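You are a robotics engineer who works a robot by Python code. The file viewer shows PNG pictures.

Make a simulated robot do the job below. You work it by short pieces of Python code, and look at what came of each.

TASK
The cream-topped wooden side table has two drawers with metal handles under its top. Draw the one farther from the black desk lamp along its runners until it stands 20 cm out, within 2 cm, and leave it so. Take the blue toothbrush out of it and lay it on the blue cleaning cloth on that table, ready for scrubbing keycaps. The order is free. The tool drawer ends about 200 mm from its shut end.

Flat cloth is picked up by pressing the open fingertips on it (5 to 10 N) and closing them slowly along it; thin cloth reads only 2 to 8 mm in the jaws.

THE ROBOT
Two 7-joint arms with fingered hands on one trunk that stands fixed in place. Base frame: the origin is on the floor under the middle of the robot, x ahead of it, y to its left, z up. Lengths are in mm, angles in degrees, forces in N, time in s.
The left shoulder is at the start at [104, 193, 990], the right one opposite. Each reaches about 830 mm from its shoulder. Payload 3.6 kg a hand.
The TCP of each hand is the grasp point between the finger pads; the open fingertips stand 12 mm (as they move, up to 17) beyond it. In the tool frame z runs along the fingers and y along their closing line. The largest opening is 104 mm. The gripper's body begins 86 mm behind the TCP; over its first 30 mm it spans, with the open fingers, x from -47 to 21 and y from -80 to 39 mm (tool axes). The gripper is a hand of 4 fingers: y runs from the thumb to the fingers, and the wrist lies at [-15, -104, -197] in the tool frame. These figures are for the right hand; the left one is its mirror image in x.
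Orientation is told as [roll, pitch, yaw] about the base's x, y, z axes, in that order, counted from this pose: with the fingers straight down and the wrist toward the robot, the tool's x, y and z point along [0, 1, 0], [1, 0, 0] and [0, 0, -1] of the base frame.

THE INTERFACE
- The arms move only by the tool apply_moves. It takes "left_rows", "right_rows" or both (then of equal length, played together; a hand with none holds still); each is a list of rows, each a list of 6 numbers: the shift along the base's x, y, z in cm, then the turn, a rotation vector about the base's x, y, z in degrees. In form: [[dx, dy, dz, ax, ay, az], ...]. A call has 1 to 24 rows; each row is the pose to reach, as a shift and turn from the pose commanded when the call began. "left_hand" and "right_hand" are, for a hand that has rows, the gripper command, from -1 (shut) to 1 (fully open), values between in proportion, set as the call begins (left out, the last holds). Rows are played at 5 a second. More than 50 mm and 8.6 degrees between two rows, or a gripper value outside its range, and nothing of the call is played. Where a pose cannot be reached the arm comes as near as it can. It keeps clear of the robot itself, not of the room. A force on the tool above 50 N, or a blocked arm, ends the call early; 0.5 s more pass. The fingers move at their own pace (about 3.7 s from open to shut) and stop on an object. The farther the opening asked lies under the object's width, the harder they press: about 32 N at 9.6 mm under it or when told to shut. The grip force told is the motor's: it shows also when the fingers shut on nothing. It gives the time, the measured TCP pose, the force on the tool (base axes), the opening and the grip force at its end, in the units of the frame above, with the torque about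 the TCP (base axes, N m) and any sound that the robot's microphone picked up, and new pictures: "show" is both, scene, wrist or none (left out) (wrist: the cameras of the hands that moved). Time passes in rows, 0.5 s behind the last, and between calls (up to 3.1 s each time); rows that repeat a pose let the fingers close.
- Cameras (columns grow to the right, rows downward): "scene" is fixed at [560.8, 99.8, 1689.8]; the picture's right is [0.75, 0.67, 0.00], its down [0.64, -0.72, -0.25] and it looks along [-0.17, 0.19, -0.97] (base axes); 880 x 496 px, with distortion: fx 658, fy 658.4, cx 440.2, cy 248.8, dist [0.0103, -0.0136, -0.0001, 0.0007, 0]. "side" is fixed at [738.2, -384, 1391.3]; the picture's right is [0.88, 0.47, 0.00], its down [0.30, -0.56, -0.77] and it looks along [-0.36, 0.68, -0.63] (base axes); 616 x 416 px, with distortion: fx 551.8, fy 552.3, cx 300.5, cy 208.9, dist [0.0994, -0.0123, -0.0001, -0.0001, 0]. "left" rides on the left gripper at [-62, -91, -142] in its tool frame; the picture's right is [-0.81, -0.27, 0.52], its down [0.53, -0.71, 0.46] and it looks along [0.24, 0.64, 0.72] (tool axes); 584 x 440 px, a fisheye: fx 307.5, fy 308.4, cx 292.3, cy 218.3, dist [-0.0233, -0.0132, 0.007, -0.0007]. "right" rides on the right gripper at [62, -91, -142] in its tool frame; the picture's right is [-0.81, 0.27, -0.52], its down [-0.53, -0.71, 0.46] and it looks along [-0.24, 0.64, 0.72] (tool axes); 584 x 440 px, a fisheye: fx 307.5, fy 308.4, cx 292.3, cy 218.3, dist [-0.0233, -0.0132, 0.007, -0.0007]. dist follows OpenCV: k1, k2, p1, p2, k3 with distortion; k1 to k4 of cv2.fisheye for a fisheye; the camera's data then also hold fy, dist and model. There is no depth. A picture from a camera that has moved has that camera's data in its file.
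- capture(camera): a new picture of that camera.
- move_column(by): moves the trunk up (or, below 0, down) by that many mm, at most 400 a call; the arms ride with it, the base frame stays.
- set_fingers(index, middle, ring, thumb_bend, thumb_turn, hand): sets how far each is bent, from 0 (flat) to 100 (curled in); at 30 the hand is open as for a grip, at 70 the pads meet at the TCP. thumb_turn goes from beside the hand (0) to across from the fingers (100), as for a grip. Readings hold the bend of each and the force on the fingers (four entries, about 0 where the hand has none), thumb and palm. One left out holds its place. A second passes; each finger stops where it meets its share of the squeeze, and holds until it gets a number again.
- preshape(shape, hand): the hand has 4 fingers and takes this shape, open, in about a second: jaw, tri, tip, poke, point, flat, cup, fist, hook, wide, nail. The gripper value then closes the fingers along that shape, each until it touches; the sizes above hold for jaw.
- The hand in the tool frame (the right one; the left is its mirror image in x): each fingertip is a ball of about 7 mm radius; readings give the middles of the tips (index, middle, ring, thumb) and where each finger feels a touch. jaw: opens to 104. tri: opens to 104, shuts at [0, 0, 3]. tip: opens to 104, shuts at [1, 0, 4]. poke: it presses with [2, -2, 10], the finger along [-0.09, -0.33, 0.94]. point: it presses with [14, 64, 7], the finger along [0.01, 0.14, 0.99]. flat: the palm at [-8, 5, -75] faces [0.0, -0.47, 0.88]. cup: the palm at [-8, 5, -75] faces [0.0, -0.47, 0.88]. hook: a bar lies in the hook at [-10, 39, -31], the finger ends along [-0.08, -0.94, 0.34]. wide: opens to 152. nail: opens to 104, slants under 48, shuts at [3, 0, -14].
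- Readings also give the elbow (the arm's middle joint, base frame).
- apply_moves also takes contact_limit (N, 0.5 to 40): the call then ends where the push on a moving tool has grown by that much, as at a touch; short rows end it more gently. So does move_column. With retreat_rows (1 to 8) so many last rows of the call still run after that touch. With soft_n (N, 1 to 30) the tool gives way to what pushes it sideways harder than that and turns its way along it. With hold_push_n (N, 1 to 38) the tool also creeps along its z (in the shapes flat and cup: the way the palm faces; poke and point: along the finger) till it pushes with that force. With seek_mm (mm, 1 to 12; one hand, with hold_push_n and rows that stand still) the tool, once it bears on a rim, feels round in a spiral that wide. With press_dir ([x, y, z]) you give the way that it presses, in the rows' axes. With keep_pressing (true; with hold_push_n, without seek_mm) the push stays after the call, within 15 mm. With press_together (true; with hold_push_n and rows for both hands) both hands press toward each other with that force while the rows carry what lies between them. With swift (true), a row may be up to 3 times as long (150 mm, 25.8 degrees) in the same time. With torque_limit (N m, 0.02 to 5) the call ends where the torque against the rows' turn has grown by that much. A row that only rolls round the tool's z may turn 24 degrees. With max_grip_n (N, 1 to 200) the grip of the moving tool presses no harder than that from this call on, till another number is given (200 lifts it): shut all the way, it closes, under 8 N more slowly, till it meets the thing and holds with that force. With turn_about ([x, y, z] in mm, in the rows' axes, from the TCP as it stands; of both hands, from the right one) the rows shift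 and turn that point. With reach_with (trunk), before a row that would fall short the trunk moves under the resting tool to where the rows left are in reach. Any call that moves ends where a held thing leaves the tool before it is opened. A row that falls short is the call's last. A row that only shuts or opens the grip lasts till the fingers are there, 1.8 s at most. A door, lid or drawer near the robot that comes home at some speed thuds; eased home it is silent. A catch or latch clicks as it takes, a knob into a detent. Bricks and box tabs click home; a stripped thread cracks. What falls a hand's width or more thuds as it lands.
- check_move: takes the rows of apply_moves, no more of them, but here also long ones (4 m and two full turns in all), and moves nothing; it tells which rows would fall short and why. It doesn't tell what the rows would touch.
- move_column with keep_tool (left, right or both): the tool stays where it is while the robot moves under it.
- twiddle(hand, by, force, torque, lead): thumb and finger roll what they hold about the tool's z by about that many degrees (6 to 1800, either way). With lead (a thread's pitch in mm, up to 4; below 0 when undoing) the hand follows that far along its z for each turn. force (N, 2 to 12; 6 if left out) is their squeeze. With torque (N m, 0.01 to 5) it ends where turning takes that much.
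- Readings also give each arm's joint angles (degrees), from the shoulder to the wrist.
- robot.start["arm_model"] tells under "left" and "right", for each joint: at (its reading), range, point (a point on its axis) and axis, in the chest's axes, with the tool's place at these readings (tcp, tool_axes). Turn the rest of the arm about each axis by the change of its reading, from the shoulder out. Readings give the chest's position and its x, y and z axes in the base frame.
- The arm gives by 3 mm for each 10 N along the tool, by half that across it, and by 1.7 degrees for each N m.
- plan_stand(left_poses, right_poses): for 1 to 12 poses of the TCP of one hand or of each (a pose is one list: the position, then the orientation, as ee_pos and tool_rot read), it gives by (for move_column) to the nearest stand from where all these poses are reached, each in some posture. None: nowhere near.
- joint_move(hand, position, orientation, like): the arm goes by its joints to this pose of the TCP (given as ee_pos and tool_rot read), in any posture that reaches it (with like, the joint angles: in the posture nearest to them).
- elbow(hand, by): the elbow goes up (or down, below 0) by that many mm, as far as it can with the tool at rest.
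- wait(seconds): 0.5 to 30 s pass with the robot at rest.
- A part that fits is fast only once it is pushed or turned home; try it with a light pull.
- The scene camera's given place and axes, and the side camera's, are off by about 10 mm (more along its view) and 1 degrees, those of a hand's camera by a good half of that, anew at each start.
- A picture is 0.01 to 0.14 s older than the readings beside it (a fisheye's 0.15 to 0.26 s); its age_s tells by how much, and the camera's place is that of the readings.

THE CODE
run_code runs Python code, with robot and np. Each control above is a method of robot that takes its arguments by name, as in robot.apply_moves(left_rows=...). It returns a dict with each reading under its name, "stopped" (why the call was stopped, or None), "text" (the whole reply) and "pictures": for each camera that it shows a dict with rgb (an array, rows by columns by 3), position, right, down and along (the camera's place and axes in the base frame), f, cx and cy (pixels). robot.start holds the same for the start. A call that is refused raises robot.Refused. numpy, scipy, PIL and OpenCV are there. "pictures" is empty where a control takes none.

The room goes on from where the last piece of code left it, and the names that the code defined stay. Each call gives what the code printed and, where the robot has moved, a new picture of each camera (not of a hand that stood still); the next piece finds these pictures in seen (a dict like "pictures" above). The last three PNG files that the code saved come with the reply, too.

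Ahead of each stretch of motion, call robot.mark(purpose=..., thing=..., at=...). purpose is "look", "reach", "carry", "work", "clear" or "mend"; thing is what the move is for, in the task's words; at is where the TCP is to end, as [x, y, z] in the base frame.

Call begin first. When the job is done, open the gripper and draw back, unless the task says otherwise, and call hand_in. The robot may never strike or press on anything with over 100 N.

Request:
begin()

```text
The code runs in /workdir/runs/start0.
clock: 0.0
left_ee_pos: [364.4, 381.6, 995.9]
left_tool_rot: [0.0, 0.0, 0.1]
left_force: [-0.2, 0.1, 1.2]
left_ft_torque: [-0.01, -0.02, 0.02]
left_finger_gap: 103.8
left_grasp_force: 0.0
left_shape: jaw
left_bend: [30.0, 30.0, 30.0, 30.0, 97.0]
left_finger forces: [0.1, 0.1, 0.0, 0.0, 0.0, 0.0]
left_fingertips: [[-6.0, 57.4, 3.2], [10.7, 58.8, 3.7], [28.0, 59.6, 0.0], [0.0, -58.9, 2.2]]
left_joint angles: [35.6, 80.8, 58.6, 125.7, 95.0, -109.0, 29.4]
left_elbow: [116.1, 503.8, 965.1]
right_ee_pos: [559.2, 40.3, 979.6]
right_tool_rot: [0.0, 0.1, 0.0]
right_force: [0.9, -0.9, 0.3]
right_ft_torque: [-0.02, 0.0, -0.01]
right_finger_gap: 103.6
right_grasp_force: 0.0
right_shape: jaw
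right_bend: [30.0, 30.0, 30.0, 30.0, 97.0]
right_finger forces: [0.0, 0.0, 0.0, 0.1, 0.1, 0.0]
right_fingertips: [[6.0, 57.8, 2.6], [-10.9, 60.2, 3.9], [-26.9, 58.7, 0.4], [0.4, -59.6, 1.8]]
right_joint angles: [150.9, 15.6, -83.1, 93.6, -103.8, 93.7, -103.3]
right_elbow: [388.6, -249.2, 1110.8]
trunk travel left (down, up): [-218.0, 318.0]
chest position: [87.8, 1.2, 1003.2]
chest axes: [[0.7833, 0.0002, -0.6216], [-0.0002, 1.0, 0.0], [0.6216, 0.0001, 0.7833]]
at 0 s; pictures: scene, right, left, side
```

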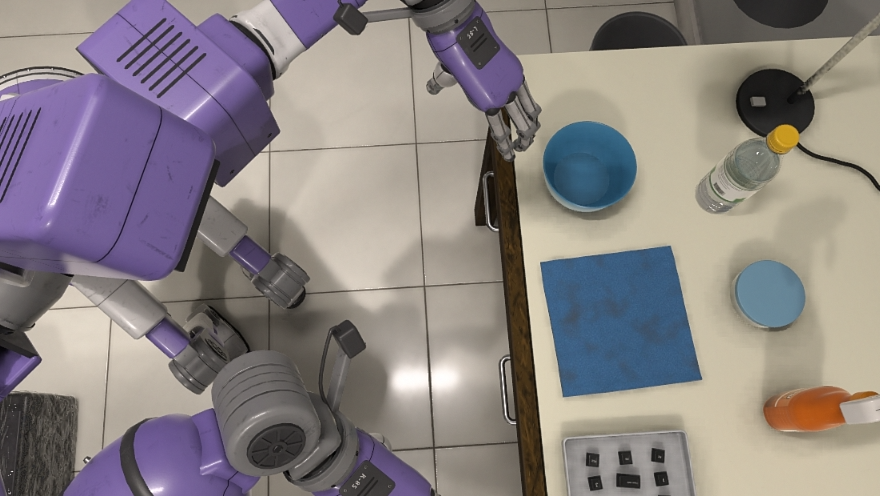

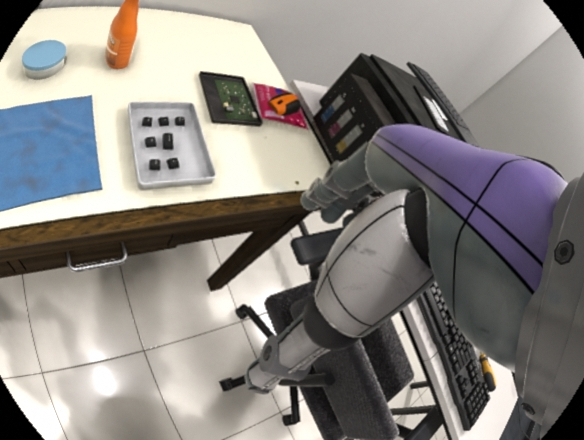

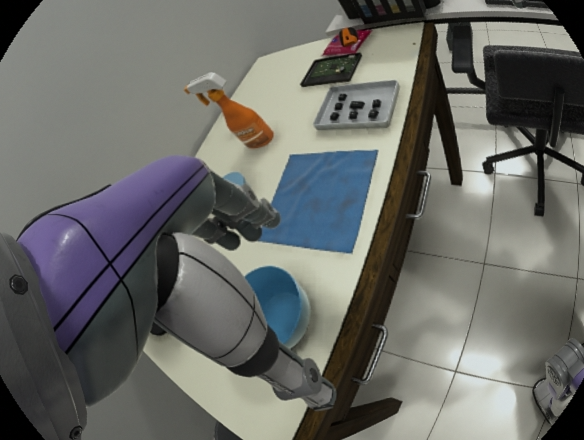

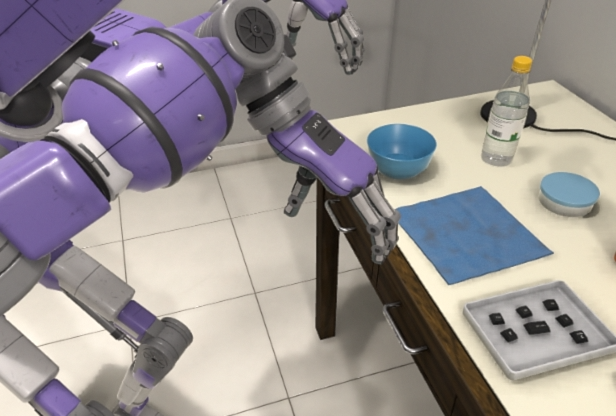

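```python
import cv2, json
from PIL import Image
S=robot.start
print(S.keys())
for k,p in S['pictures'].items():
    print(k,{a:(b if a!='rgb' else b.shape) for a,b in p.items()})
print(S['arm_model'])
P0=S['pictures']
def save(p,name,scale=2,box=None):
    im=Image.fromarray(p['rgb'] if isinstance(p,dict) else p)
    if box: im=im.crop(box)
    im=im.resize((int(im.width*scale),int(im.height*scale)),Image.LANCZOS)
    im.save(name)
save(P0['scene'],'a.png',2)
save(P0['side'],'b.png',2.5)
save(P0['right'],'c.png',2.5)
import os;print(os.getcwd())
```

```text
dict_keys(['stopped', 'text', 'clock', 'left_ee_pos', 'left_tool_rot', 'left_force', 'left_ft_torque', 'left_finger_gap', 'left_grasp_force', 'left_shape', 'left_bend', 'left_finger forces', 'left_fingertips', 'left_joint angles', 'left_elbow', 'right_ee_pos', 'right_tool_rot', 'right_force', 'right_ft_torque', 'right_finger_gap', 'right_grasp_force', 'right_shape', 'right_bend', 'right_finger forces', 'right_fingertips', 'right_joint angles', 'right_elbow', 'trunk travel left (down, up)', 'chest position', 'chest axes', 'pictures', 'arm_model'])
scene {'position': array([ 560.8,   99.8, 1689.8]), 'right': array([0.7467, 0.6652, 0.    ]), 'down': array([ 0.6436, -0.7226, -0.2522]), 'along': array([-0.1678,  0.1883, -0.9677]), 'f': 658.0, 'cx': 440.2, 'cy': 248.8, 'fy': 658.4, 'dist': array([ 0.0103, -0.0136, -0.0001,  0.0007,  0.    ]), 'model': 'radial', 'age_s': 0.048, 'rgb': (496, 880, 3)}
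right {'position': array([ 469.2,  103.1, 1121.1]), 'right': array([ 0.2746, -0.8106,  0.5171]), 'down': array([-0.7141, -0.5321, -0.4549]), 'along': array([ 0.6439, -0.2444, -0.725 ]), 'f': 307.5, 'cx': 292.3, 'cy': 218.3, 'fy': 308.4, 'dist': array([-0.0233, -0.0132,  0.007 , -0.0007]), 'model': 'fisheye', 'age_s': 0.199, 'rgb': (440, 584, 3)}
left {'position': array([ 275.4,  319.2, 1136.6]), 'right': array([-0.2748, -0.8107, -0.5169]), 'down': array([-0.7141,  0.5321, -0.4549]), 'along': array([ 0.6438,  0.244 , -0.7252]), 'f': 307.5, 'cx': 292.3, 'cy': 218.3, 'fy': 308.4, 'dist': array([-0.0233, -0.0132,  0.007 , -0.0007]), 'model': 'fisheye', 'age_s': 0.236, 'rgb': (440, 584, 3)}
side {'position': array([ 738.2, -384. , 1391.3]), 'right': array([0.8842, 0.467 , 0.    ]), 'down': array([ 0.2964, -0.5612, -0.7728]), 'along': array([-0.3609,  0.6834, -0.6346]), 'f': 551.8, 'cx': 300.5, 'cy': 208.9, 'fy': 552.3, 'dist': array([ 0.0994, -0.0123, -0.0001, -0.0001,  0.    ]), 'model': 'radial', 'age_s': 0.036, 'rgb': (416, 616, 3)}
{'left': {'at': [35.55, 80.8, 58.6, 125.67, 95.0, -108.99, 29.45], 'range': [[-66.0, 170.0], [-23.0, 147.0], [-147.0, 147.0], [2.0, 144.0], [-164.0, 164.0], [-115.0, 115.0], [-172.0, 172.0]], 'point': [[20.0, 124.6, 0.0], [20.0, 192.6, 0.0], [28.7, 285.0, -12.2], [47.1, 504.6, -11.8], [38.2, 487.4, 82.9], [17.1, 396.4, 255.1], [70.3, 396.4, 241.2]], 'axis': [[0.0, -1.0, 0.0], [0.8136, 0.0, 0.5814], [-0.093, -0.9871, 0.1301], [0.9935, -0.0833, 0.0779], [0.1079, 0.4648, -0.8788], [-0.1235, -0.8709, -0.4757], [-0.9679, -0.0001, 0.2514]], 'slides': [False, False, False, False, False, False, False], 'tcp': [221.5, 381.4, 165.5], 'tool_axes': [[-0.0001, 1.0, -0.0001], [0.7833, 0.0002, 0.6217], [0.6217, 0.0, -0.7833]]}, 'right': {'at': [150.9, 15.65,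 -83.11, 93.59, -103.84, 93.7, -103.33], 'range': [[-66.0, 170.0], [-23.0, 147.0], [-147.0, 147.0], [2.0, 144.0], [-164.0, 164.0], [-115.0, 115.0], [-172.0, 172.0]], 'point': [[20.0, -124.6, 0.0], [20.0, -192.6, 0.0], [63.8, -217.9, 78.8], [166.9, -248.9, 271.0], [180.2, -165.5, 318.1], [179.4, 24.7, 364.9], [232.7, 24.6, 351.1]], 'axis': [[0.0, -1.0, 0.0], [0.8737, 0.0, -0.4864], [0.4684, -0.2698, 0.8413], [-0.8832, -0.1155, 0.4546], [-0.0039, 0.971, 0.239], [-0.2442, 0.2308, -0.9419], [0.968, -0.0008, -0.2511]], 'slides': [False, False, False, False, False, False, False], 'tcp': [383.9, 39.5, 275.4], 'tool_axes': [[0.0008, 1.0, 0.0001], [0.7831, -0.0007, 0.6219], [0.6219, -0.0004, -0.7831]]}}
/workdir/runs/start0
at 0 s; pictures: a.png, b.png, c.png
```

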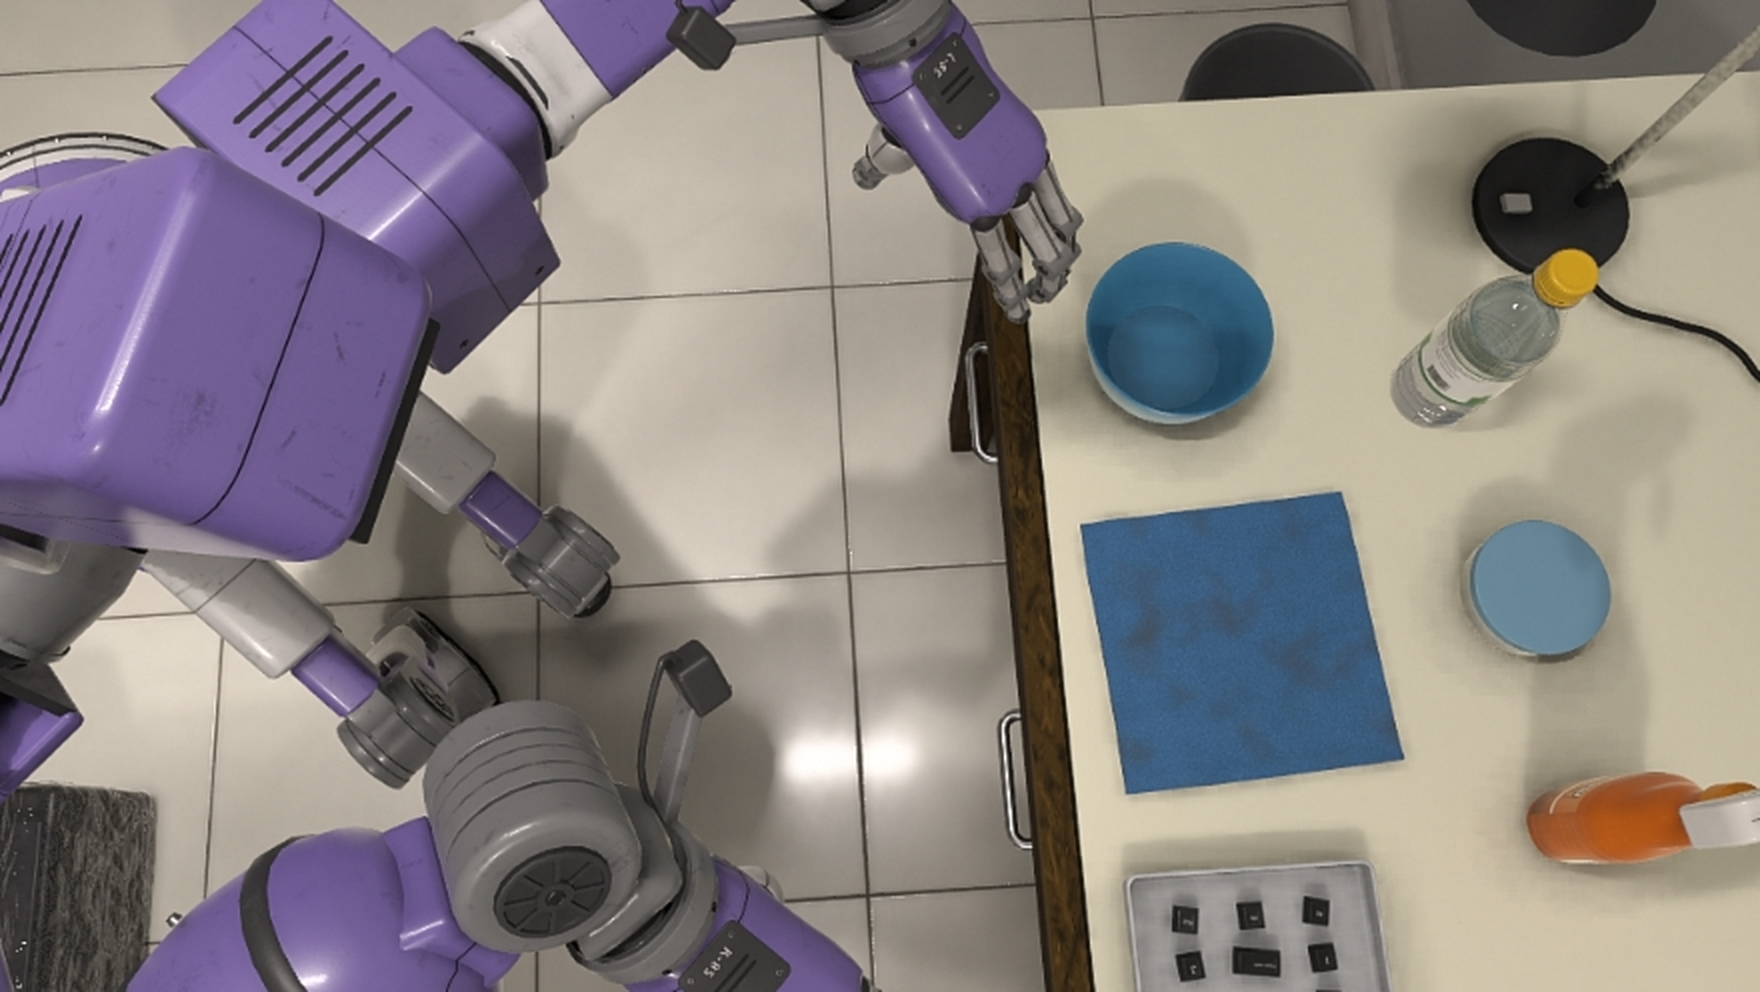

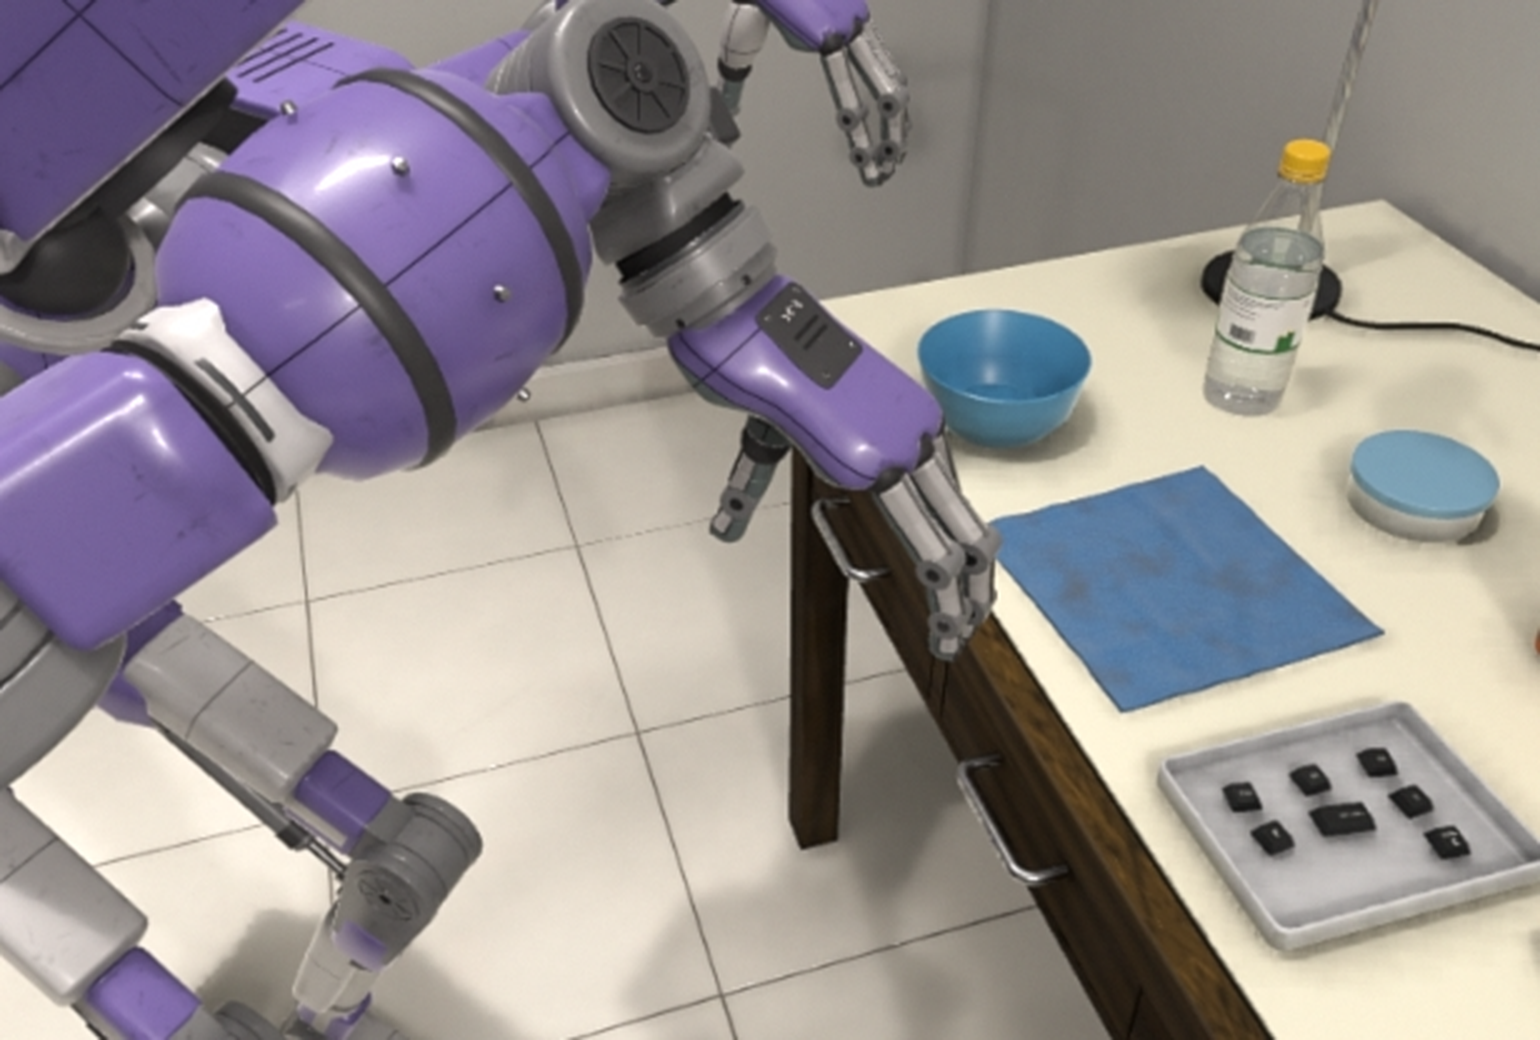

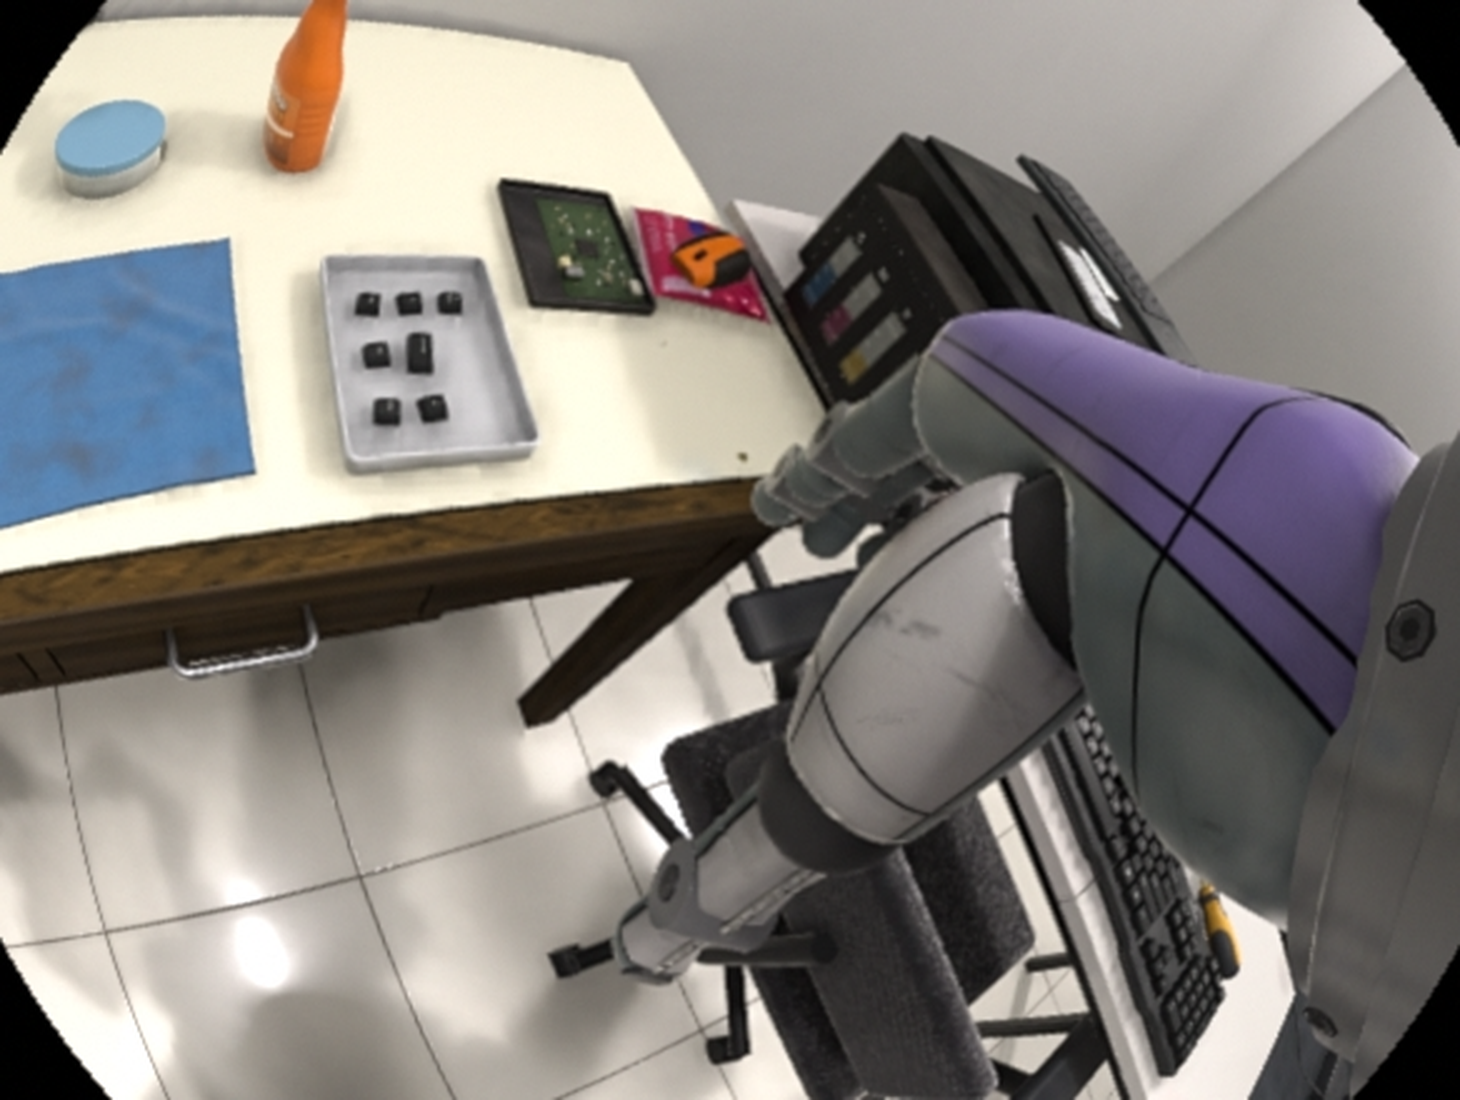

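```python
from PIL import ImageDraw
def grid(p,name,box,scale,step=10):
    im=Image.fromarray(p['rgb'] if isinstance(p,dict) else p).crop(box)
    im=im.resize((int(im.width*scale),int(im.height*scale)),Image.BICUBIC)
    d=ImageDraw.Draw(im)
    x0,y0,x1,y1=box
    for x in range((x0//step+1)*step,x1,step):
        X=(x+0.5-x0)*scale
        d.line([(X,0),(X,8)],fill=(255,0,0)); d.text((X+2,8),str(x),fill=(255,0,0))
        for y in range((y0//step+1)*step,y1,step):
            Y=(y+0.5-y0)*scale
            d.ellipse([X-1,Y-1,X+1,Y+1],fill=(255,0,0))
    for y in range((y0//step+1)*step,y1,step):
        Y=(y+0.5-y0)*scale
        d.line([(0,Y),(8,Y)],fill=(255,0,0)); d.text((10,Y-5),str(y),fill=(255,0,0))
    im.save(name)
def ray(p,u,v):
    K=np.array([[p['f'],0,p['cx']],[0,p.get('fy',p['f']),p['cy']],[0,0,1.]])
    pt=np.array([[[u,v]]],float)
    if p.get('model')=='fisheye':
        n=cv2.fisheye.undistortPoints(pt,K,np.array(p['dist'],float).reshape(4,1))[0,0]
    else:
        n=cv2.undistortPoints(pt,K,np.array(p['dist'],float))[0,0]
    d=n[0]*np.array(p['right'])+n[1]*np.array(p['down'])+np.array(p['along'])
    return np.array(p['position'],float),d/np.linalg.norm(d)
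def proj(p,X):
    X=np.atleast_2d(np.array(X,float))-np.array(p['position'])
    c=np.stack([X@np.array(p['right']),X@np.array(p['down']),X@np.array(p['along'])],1)
    k=p['dist']
    if p.get('model')=='fisheye':
        r=np.hypot(c[:,0],c[:,1]); th=np.arctan2(r,c[:,2])
        td=th*(1+k[0]*th**2+k[1]*th**4+k[2]*th**6+k[3]*th**8)
        x=td*c[:,0]/np.maximum(r,1e-9); y=td*c[:,1]/np.maximum(r,1e-9)
    else:
        a=c[:,0]/c[:,2]; b=c[:,1]/c[:,2]; r2=a*a+b*b
        s=1+k[0]*r2+k[1]*r2**2+k[4]*r2**3
        x=a*s+2*k[2]*a*b+k[3]*(r2+2*a*a); y=b*s+k[2]*(r2+2*b*b)+2*k[3]*a*b
    return np.stack([p['f']*x+p['cx'],p['fy']*y+p['cy']],1)
def tri(obs):
    A=np.zeros((3,3));b=np.zeros(3)
    for p,u,v in obs:
        o,d=ray(p,u,v); M=np.eye(3)-np.outer(d,d); A+=M; b+=M@o
    X=np.linalg.solve(A,b)
    res=[np.round(proj(p,X)[0]-[u,v],1).tolist() for p,u,v in obs]
    return X,res
def onz(p,u,v,z):
    o,d=ray(p,u,v); return o+d*(z-o[2])/d[2]
grid(P0['scene'],'a.png',(470,230,730,496),5,20)
grid(P0['side'],'b.png',(360,170,616,416),5,20)
grid(P0['right'],'c.png',(0,70,240,300),5.5,20)
```

```text
at 0 s; pictures: a.png, b.png, c.png
```

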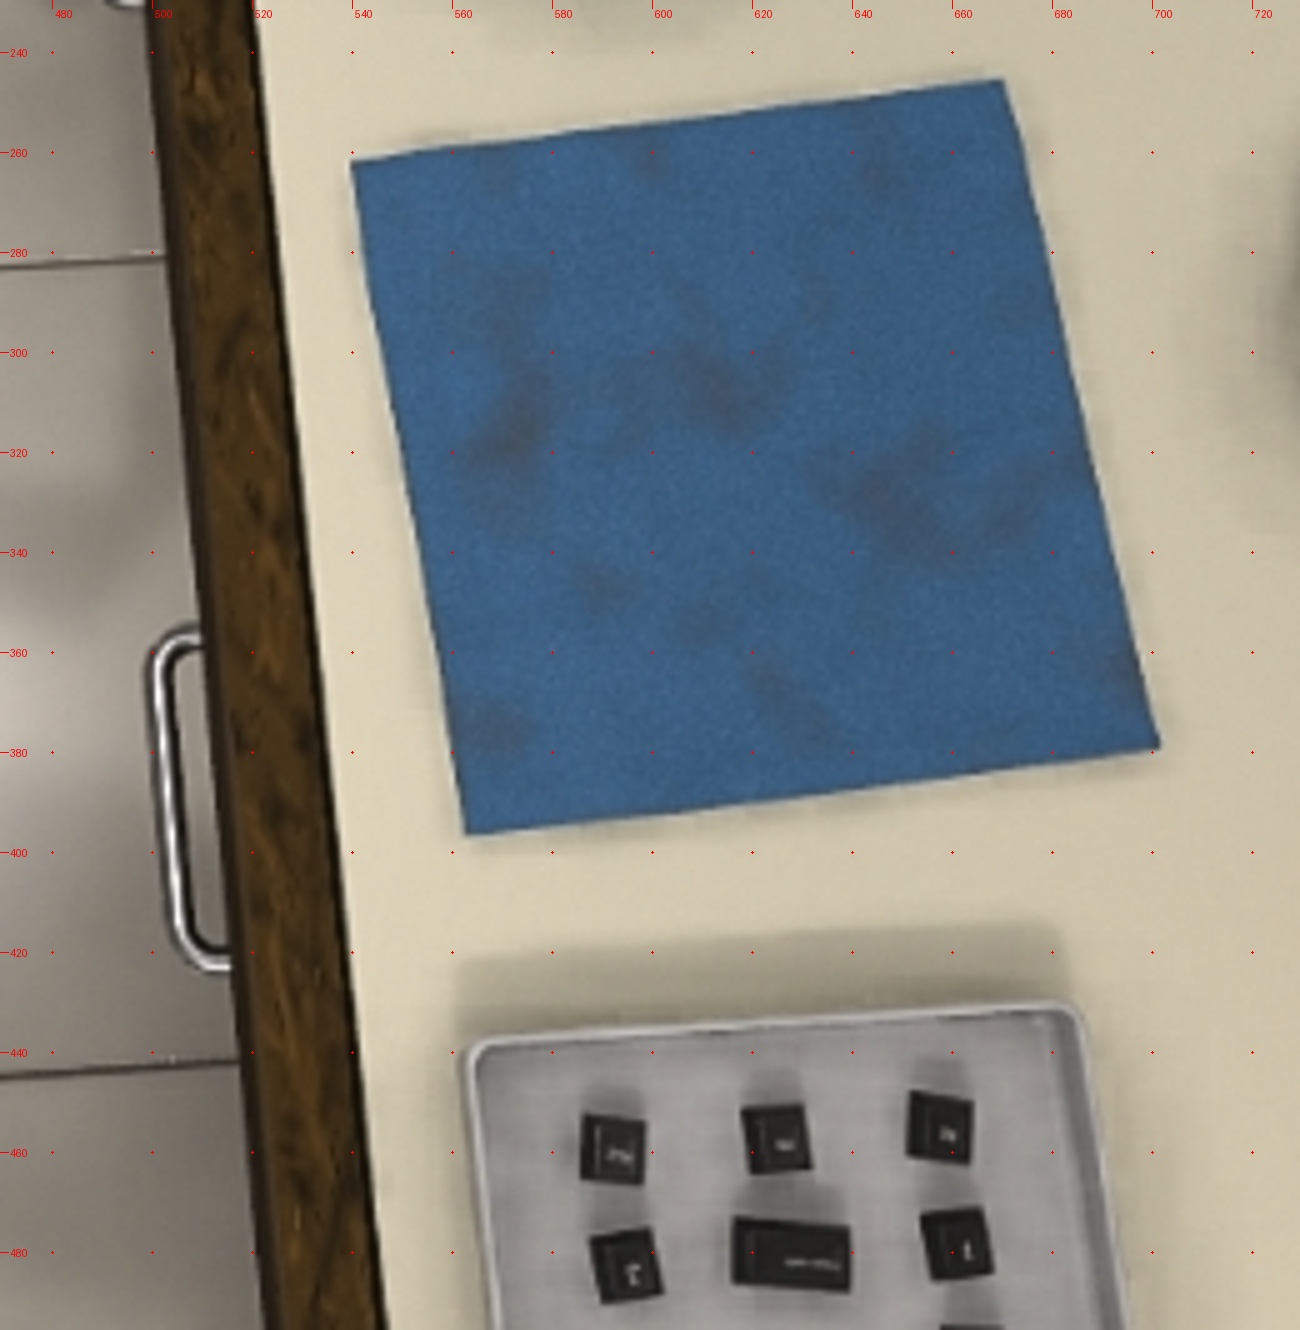

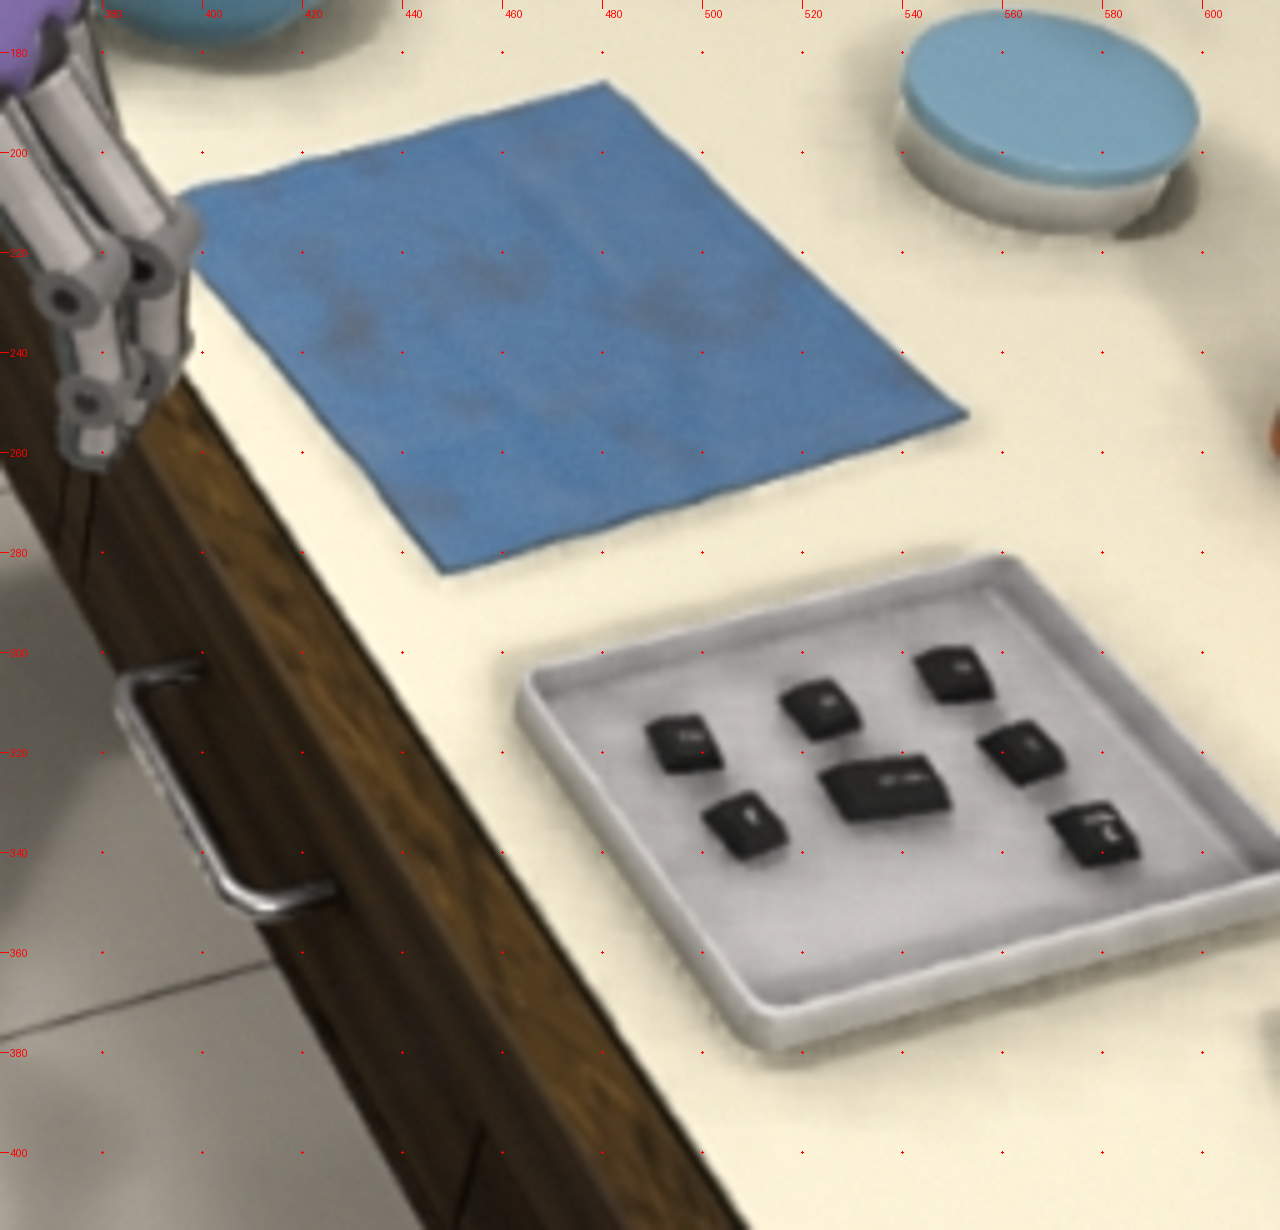

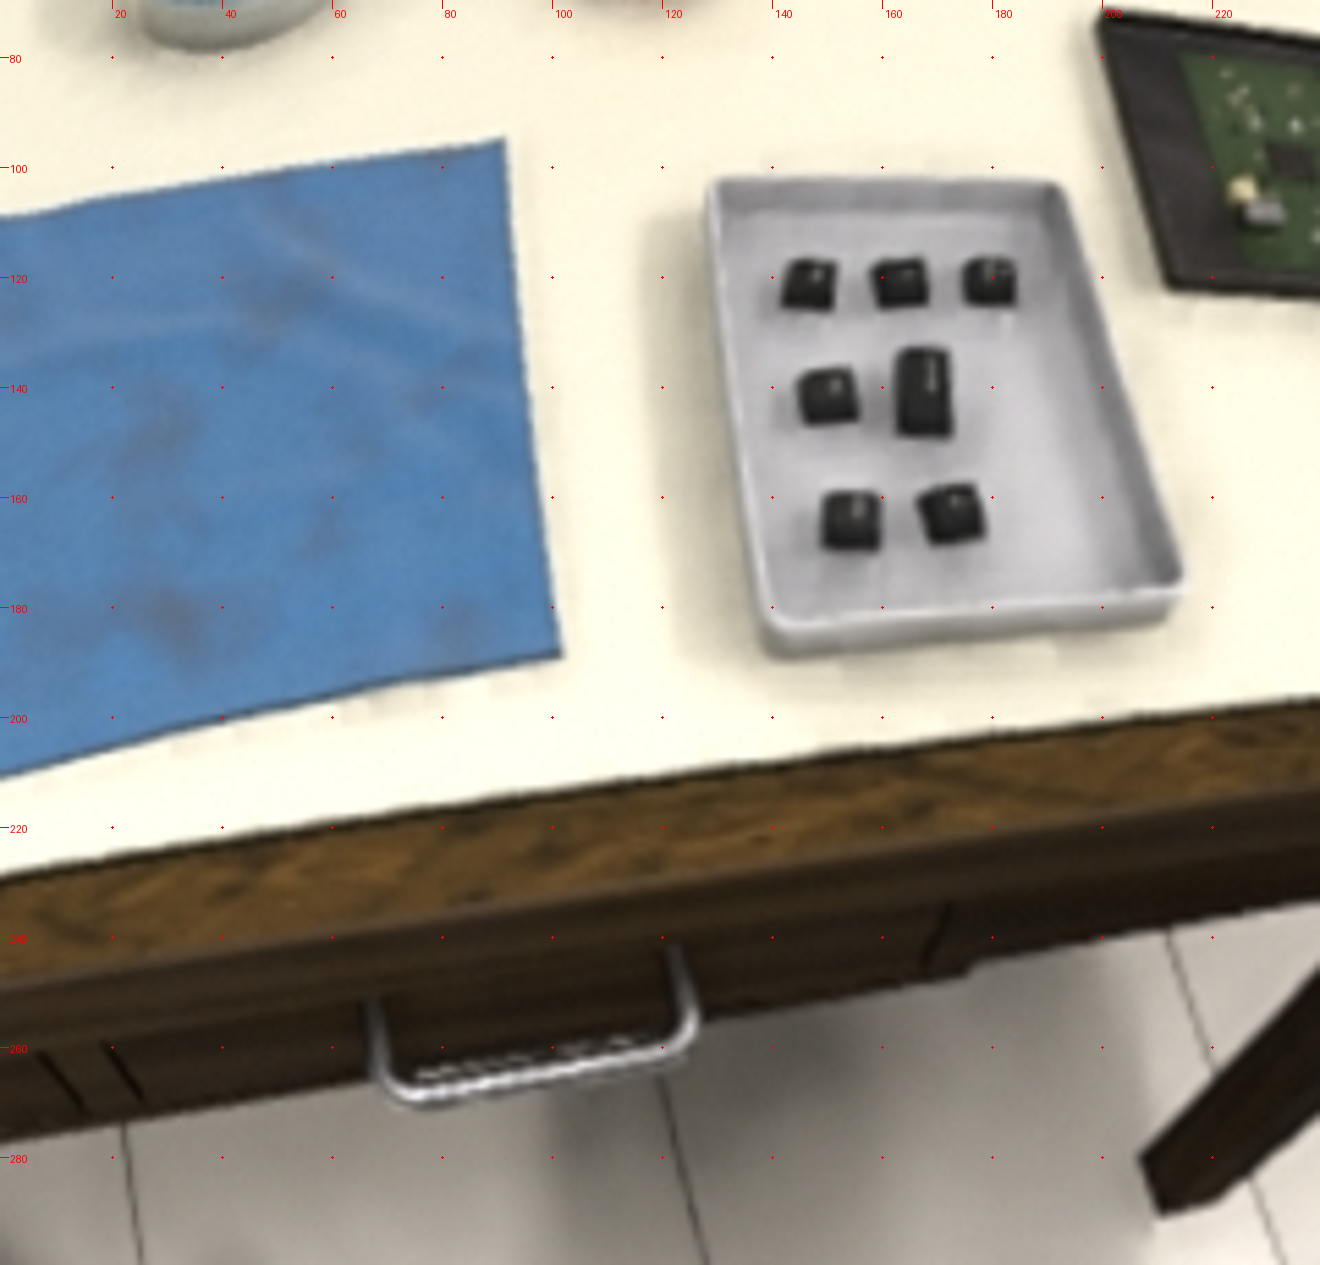

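```python
grid(P0['left'],'a.png',(240,60,460,280),6,20)
grid(P0['scene'],'b.png',(480,340,560,440),12,10)
grid(P0['side'],'c.png',(360,280,470,416),9,10)
```

```text
at 0 s; pictures: a.png, b.png, c.png
```

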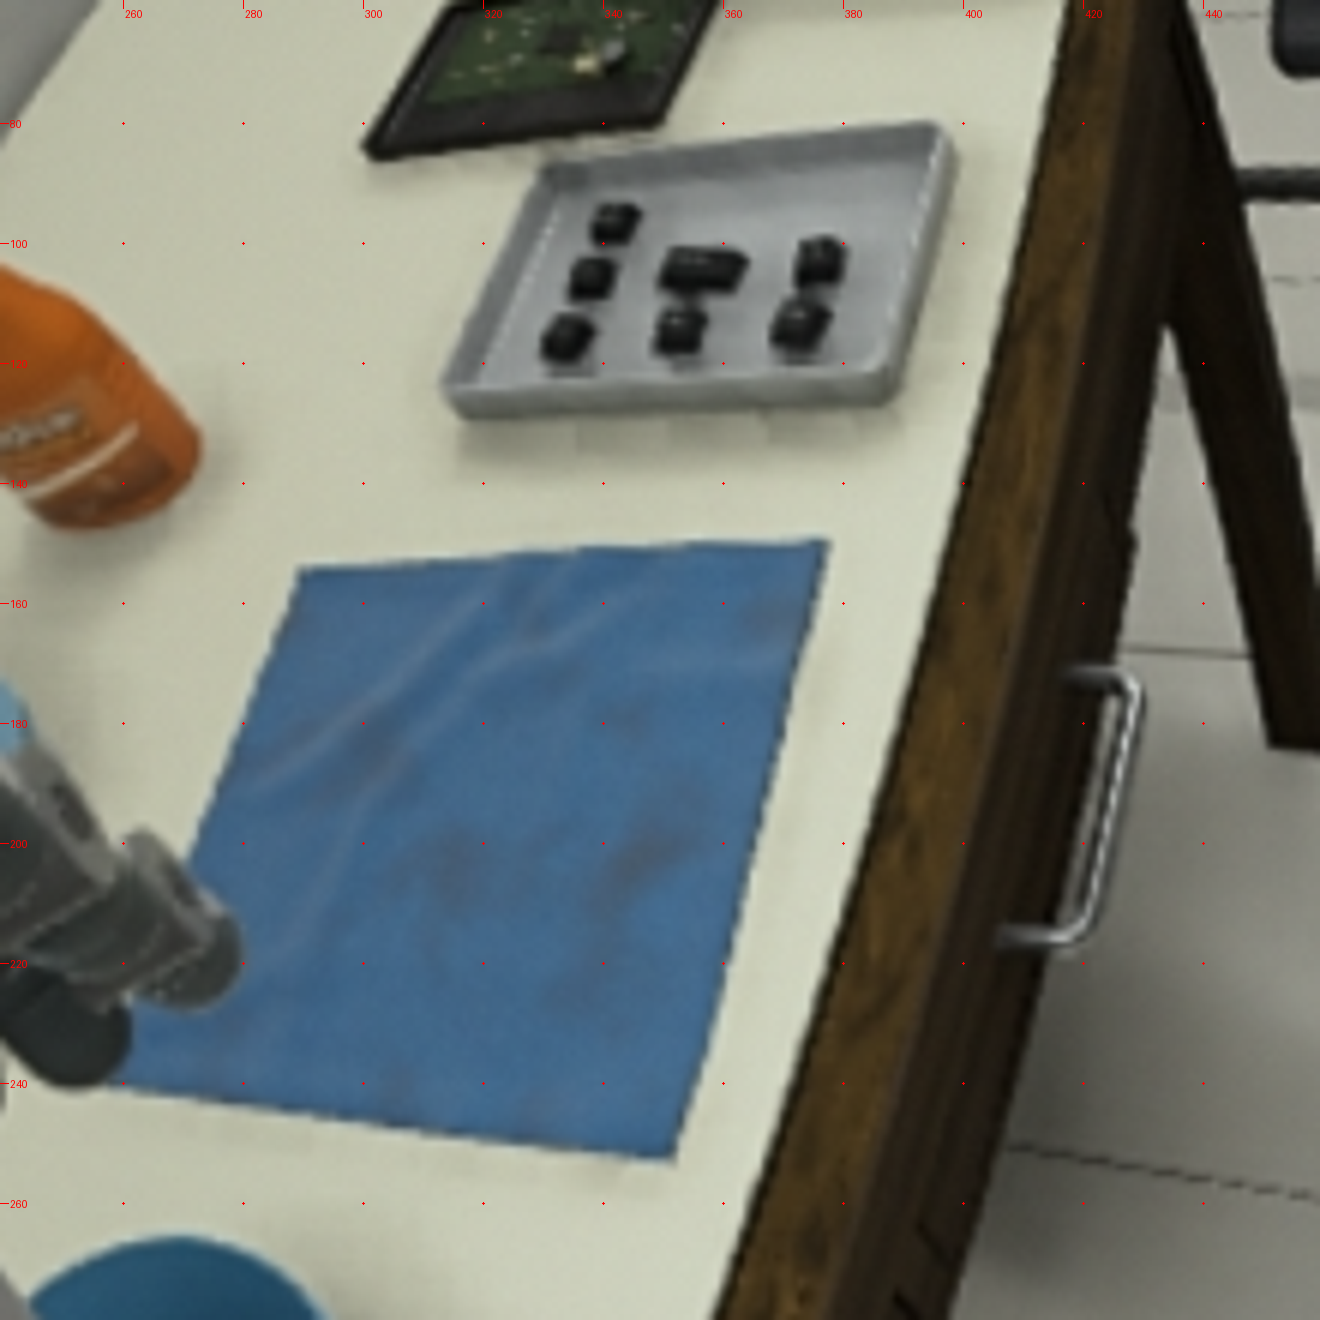

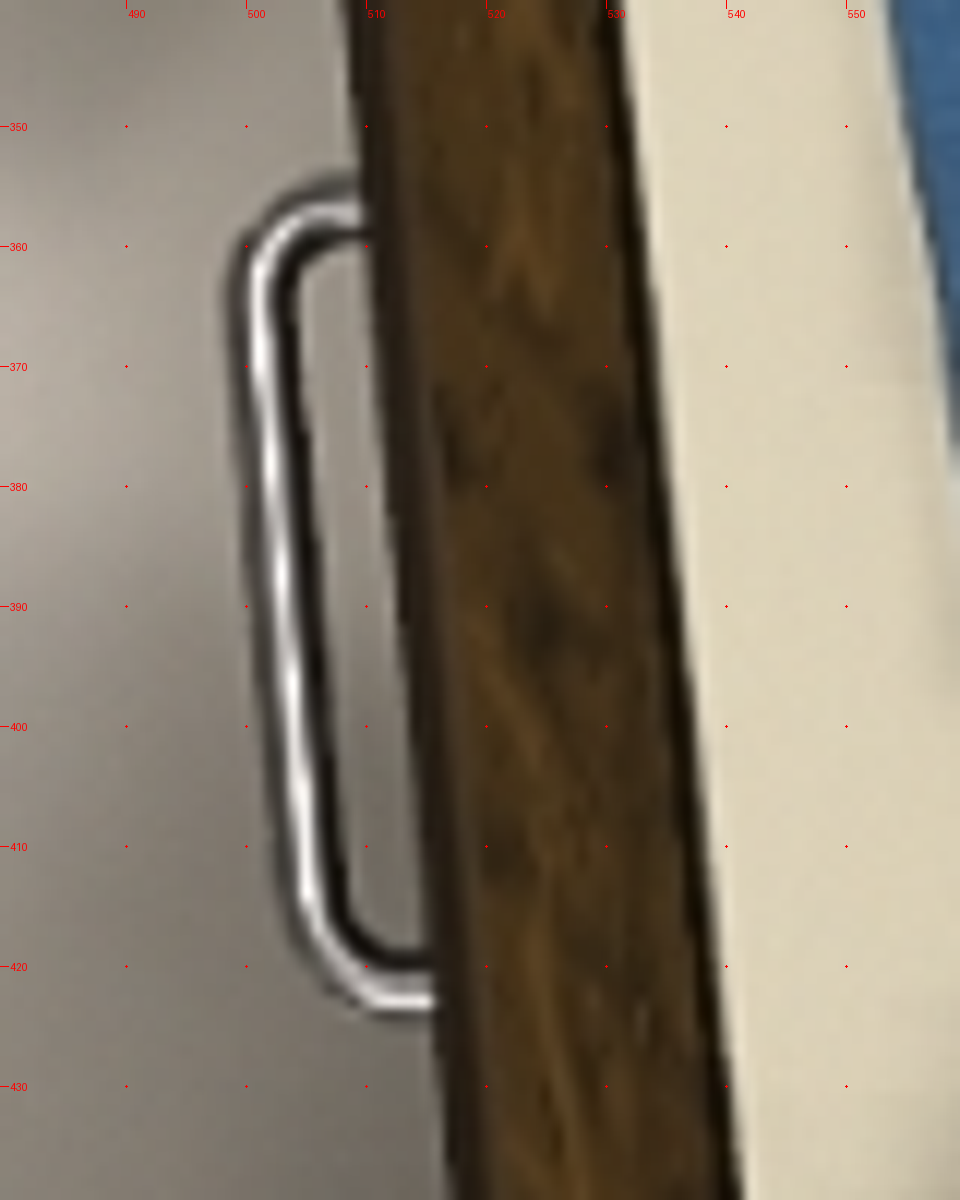

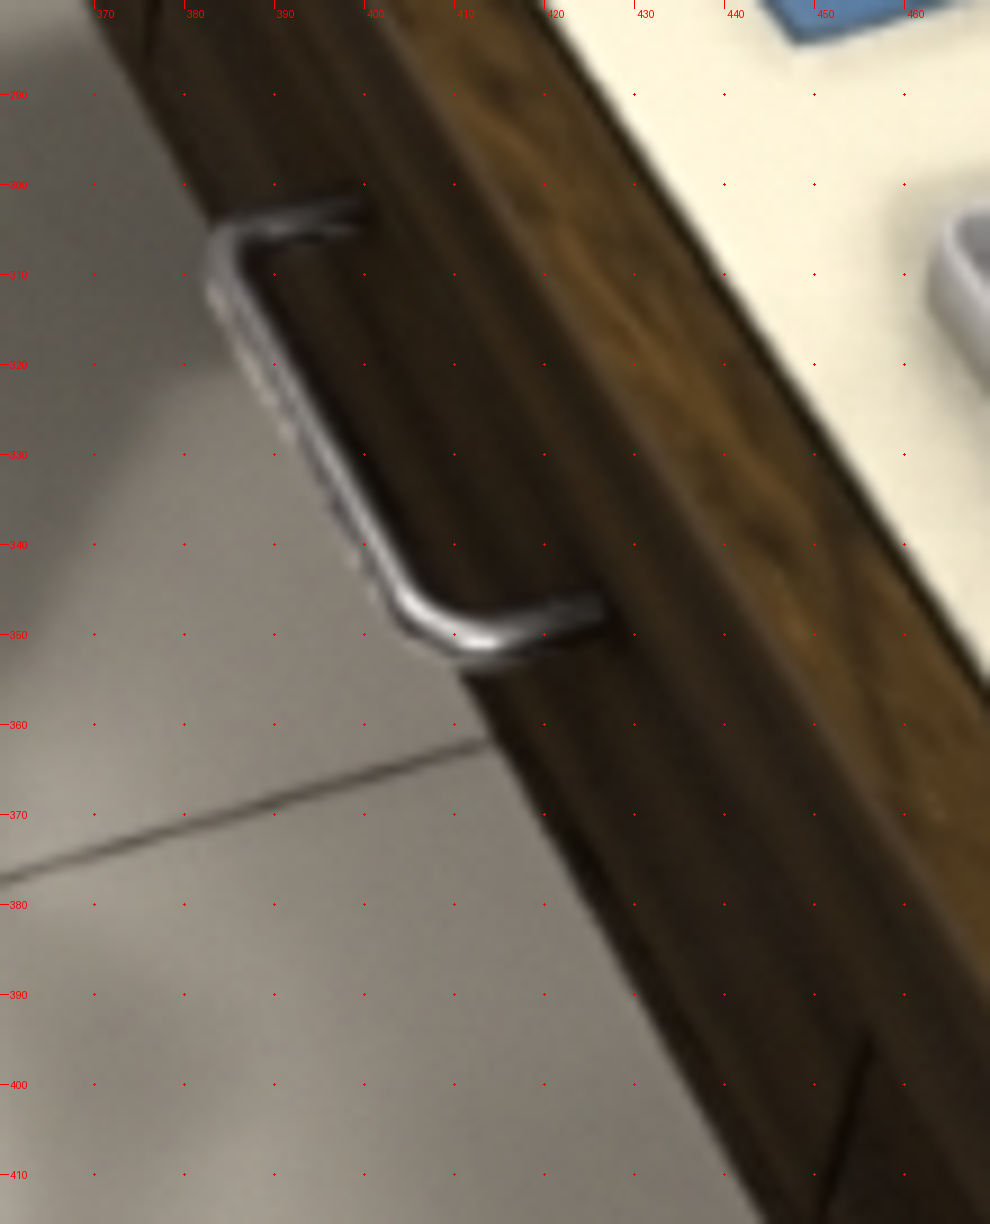

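```python
from scipy.spatial.transform import Rotation as Rot
R0=np.array([[0,1,0],[1,0,0],[0,0,-1.]]).T
def Rtool(rpy): return Rot.from_euler('xyz',rpy,degrees=True).as_matrix()@R0
def rpy_of(R): return Rot.from_matrix(R@R0.T).as_euler('xyz',degrees=True)
def tips(r,h):
    return np.array(r[h+'_ee_pos'])+np.array(r[h+'_fingertips'])@Rtool(r[h+'_tool_rot']).T
def overlay(p,name,box,scale,pts,step=20,lines=None):
    grid(p,name,box,scale,step)
    im=Image.open(name); d=ImageDraw.Draw(im)
    if pts is not None and len(pts):
        for u,v in proj(p,pts):
            X=(u+.5-box[0])*scale;Y=(v+.5-box[1])*scale
            d.ellipse([X-4,Y-4,X+4,Y+4],outline=(0,255,0),width=2)
    for L in (lines or []):
        q=proj(p,L); d.line([((u+.5-box[0])*scale,(v+.5-box[1])*scale) for u,v in q],fill=(0,255,255),width=1)
    im.save(name)
T=np.vstack([tips(S,'left'),tips(S,'right')])
print(T)
overlay(P0['scene'],'a.png',(410,50,560,180),8,T,10)
overlay(P0['side'],'b.png',(270,170,420,290),8,T,10)
overlay(P0['side'],'c.png',(270,0,390,90),9,T,10)
```

```text
[[421.81038455 375.70019099 992.7       ]
 [423.18123543 392.40260901 992.2       ]
 [423.95104003 409.70397892 995.9       ]
 [305.50008971 381.49720016 993.7       ]
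 [616.99537411  46.3        976.89912398]
 [619.39310153  29.4        975.59493717]
 [617.89921246  13.4        979.09754983]
 [499.59694918  40.7        977.90402431]]
at 0 s; pictures: a.png, b.png, c.png
```

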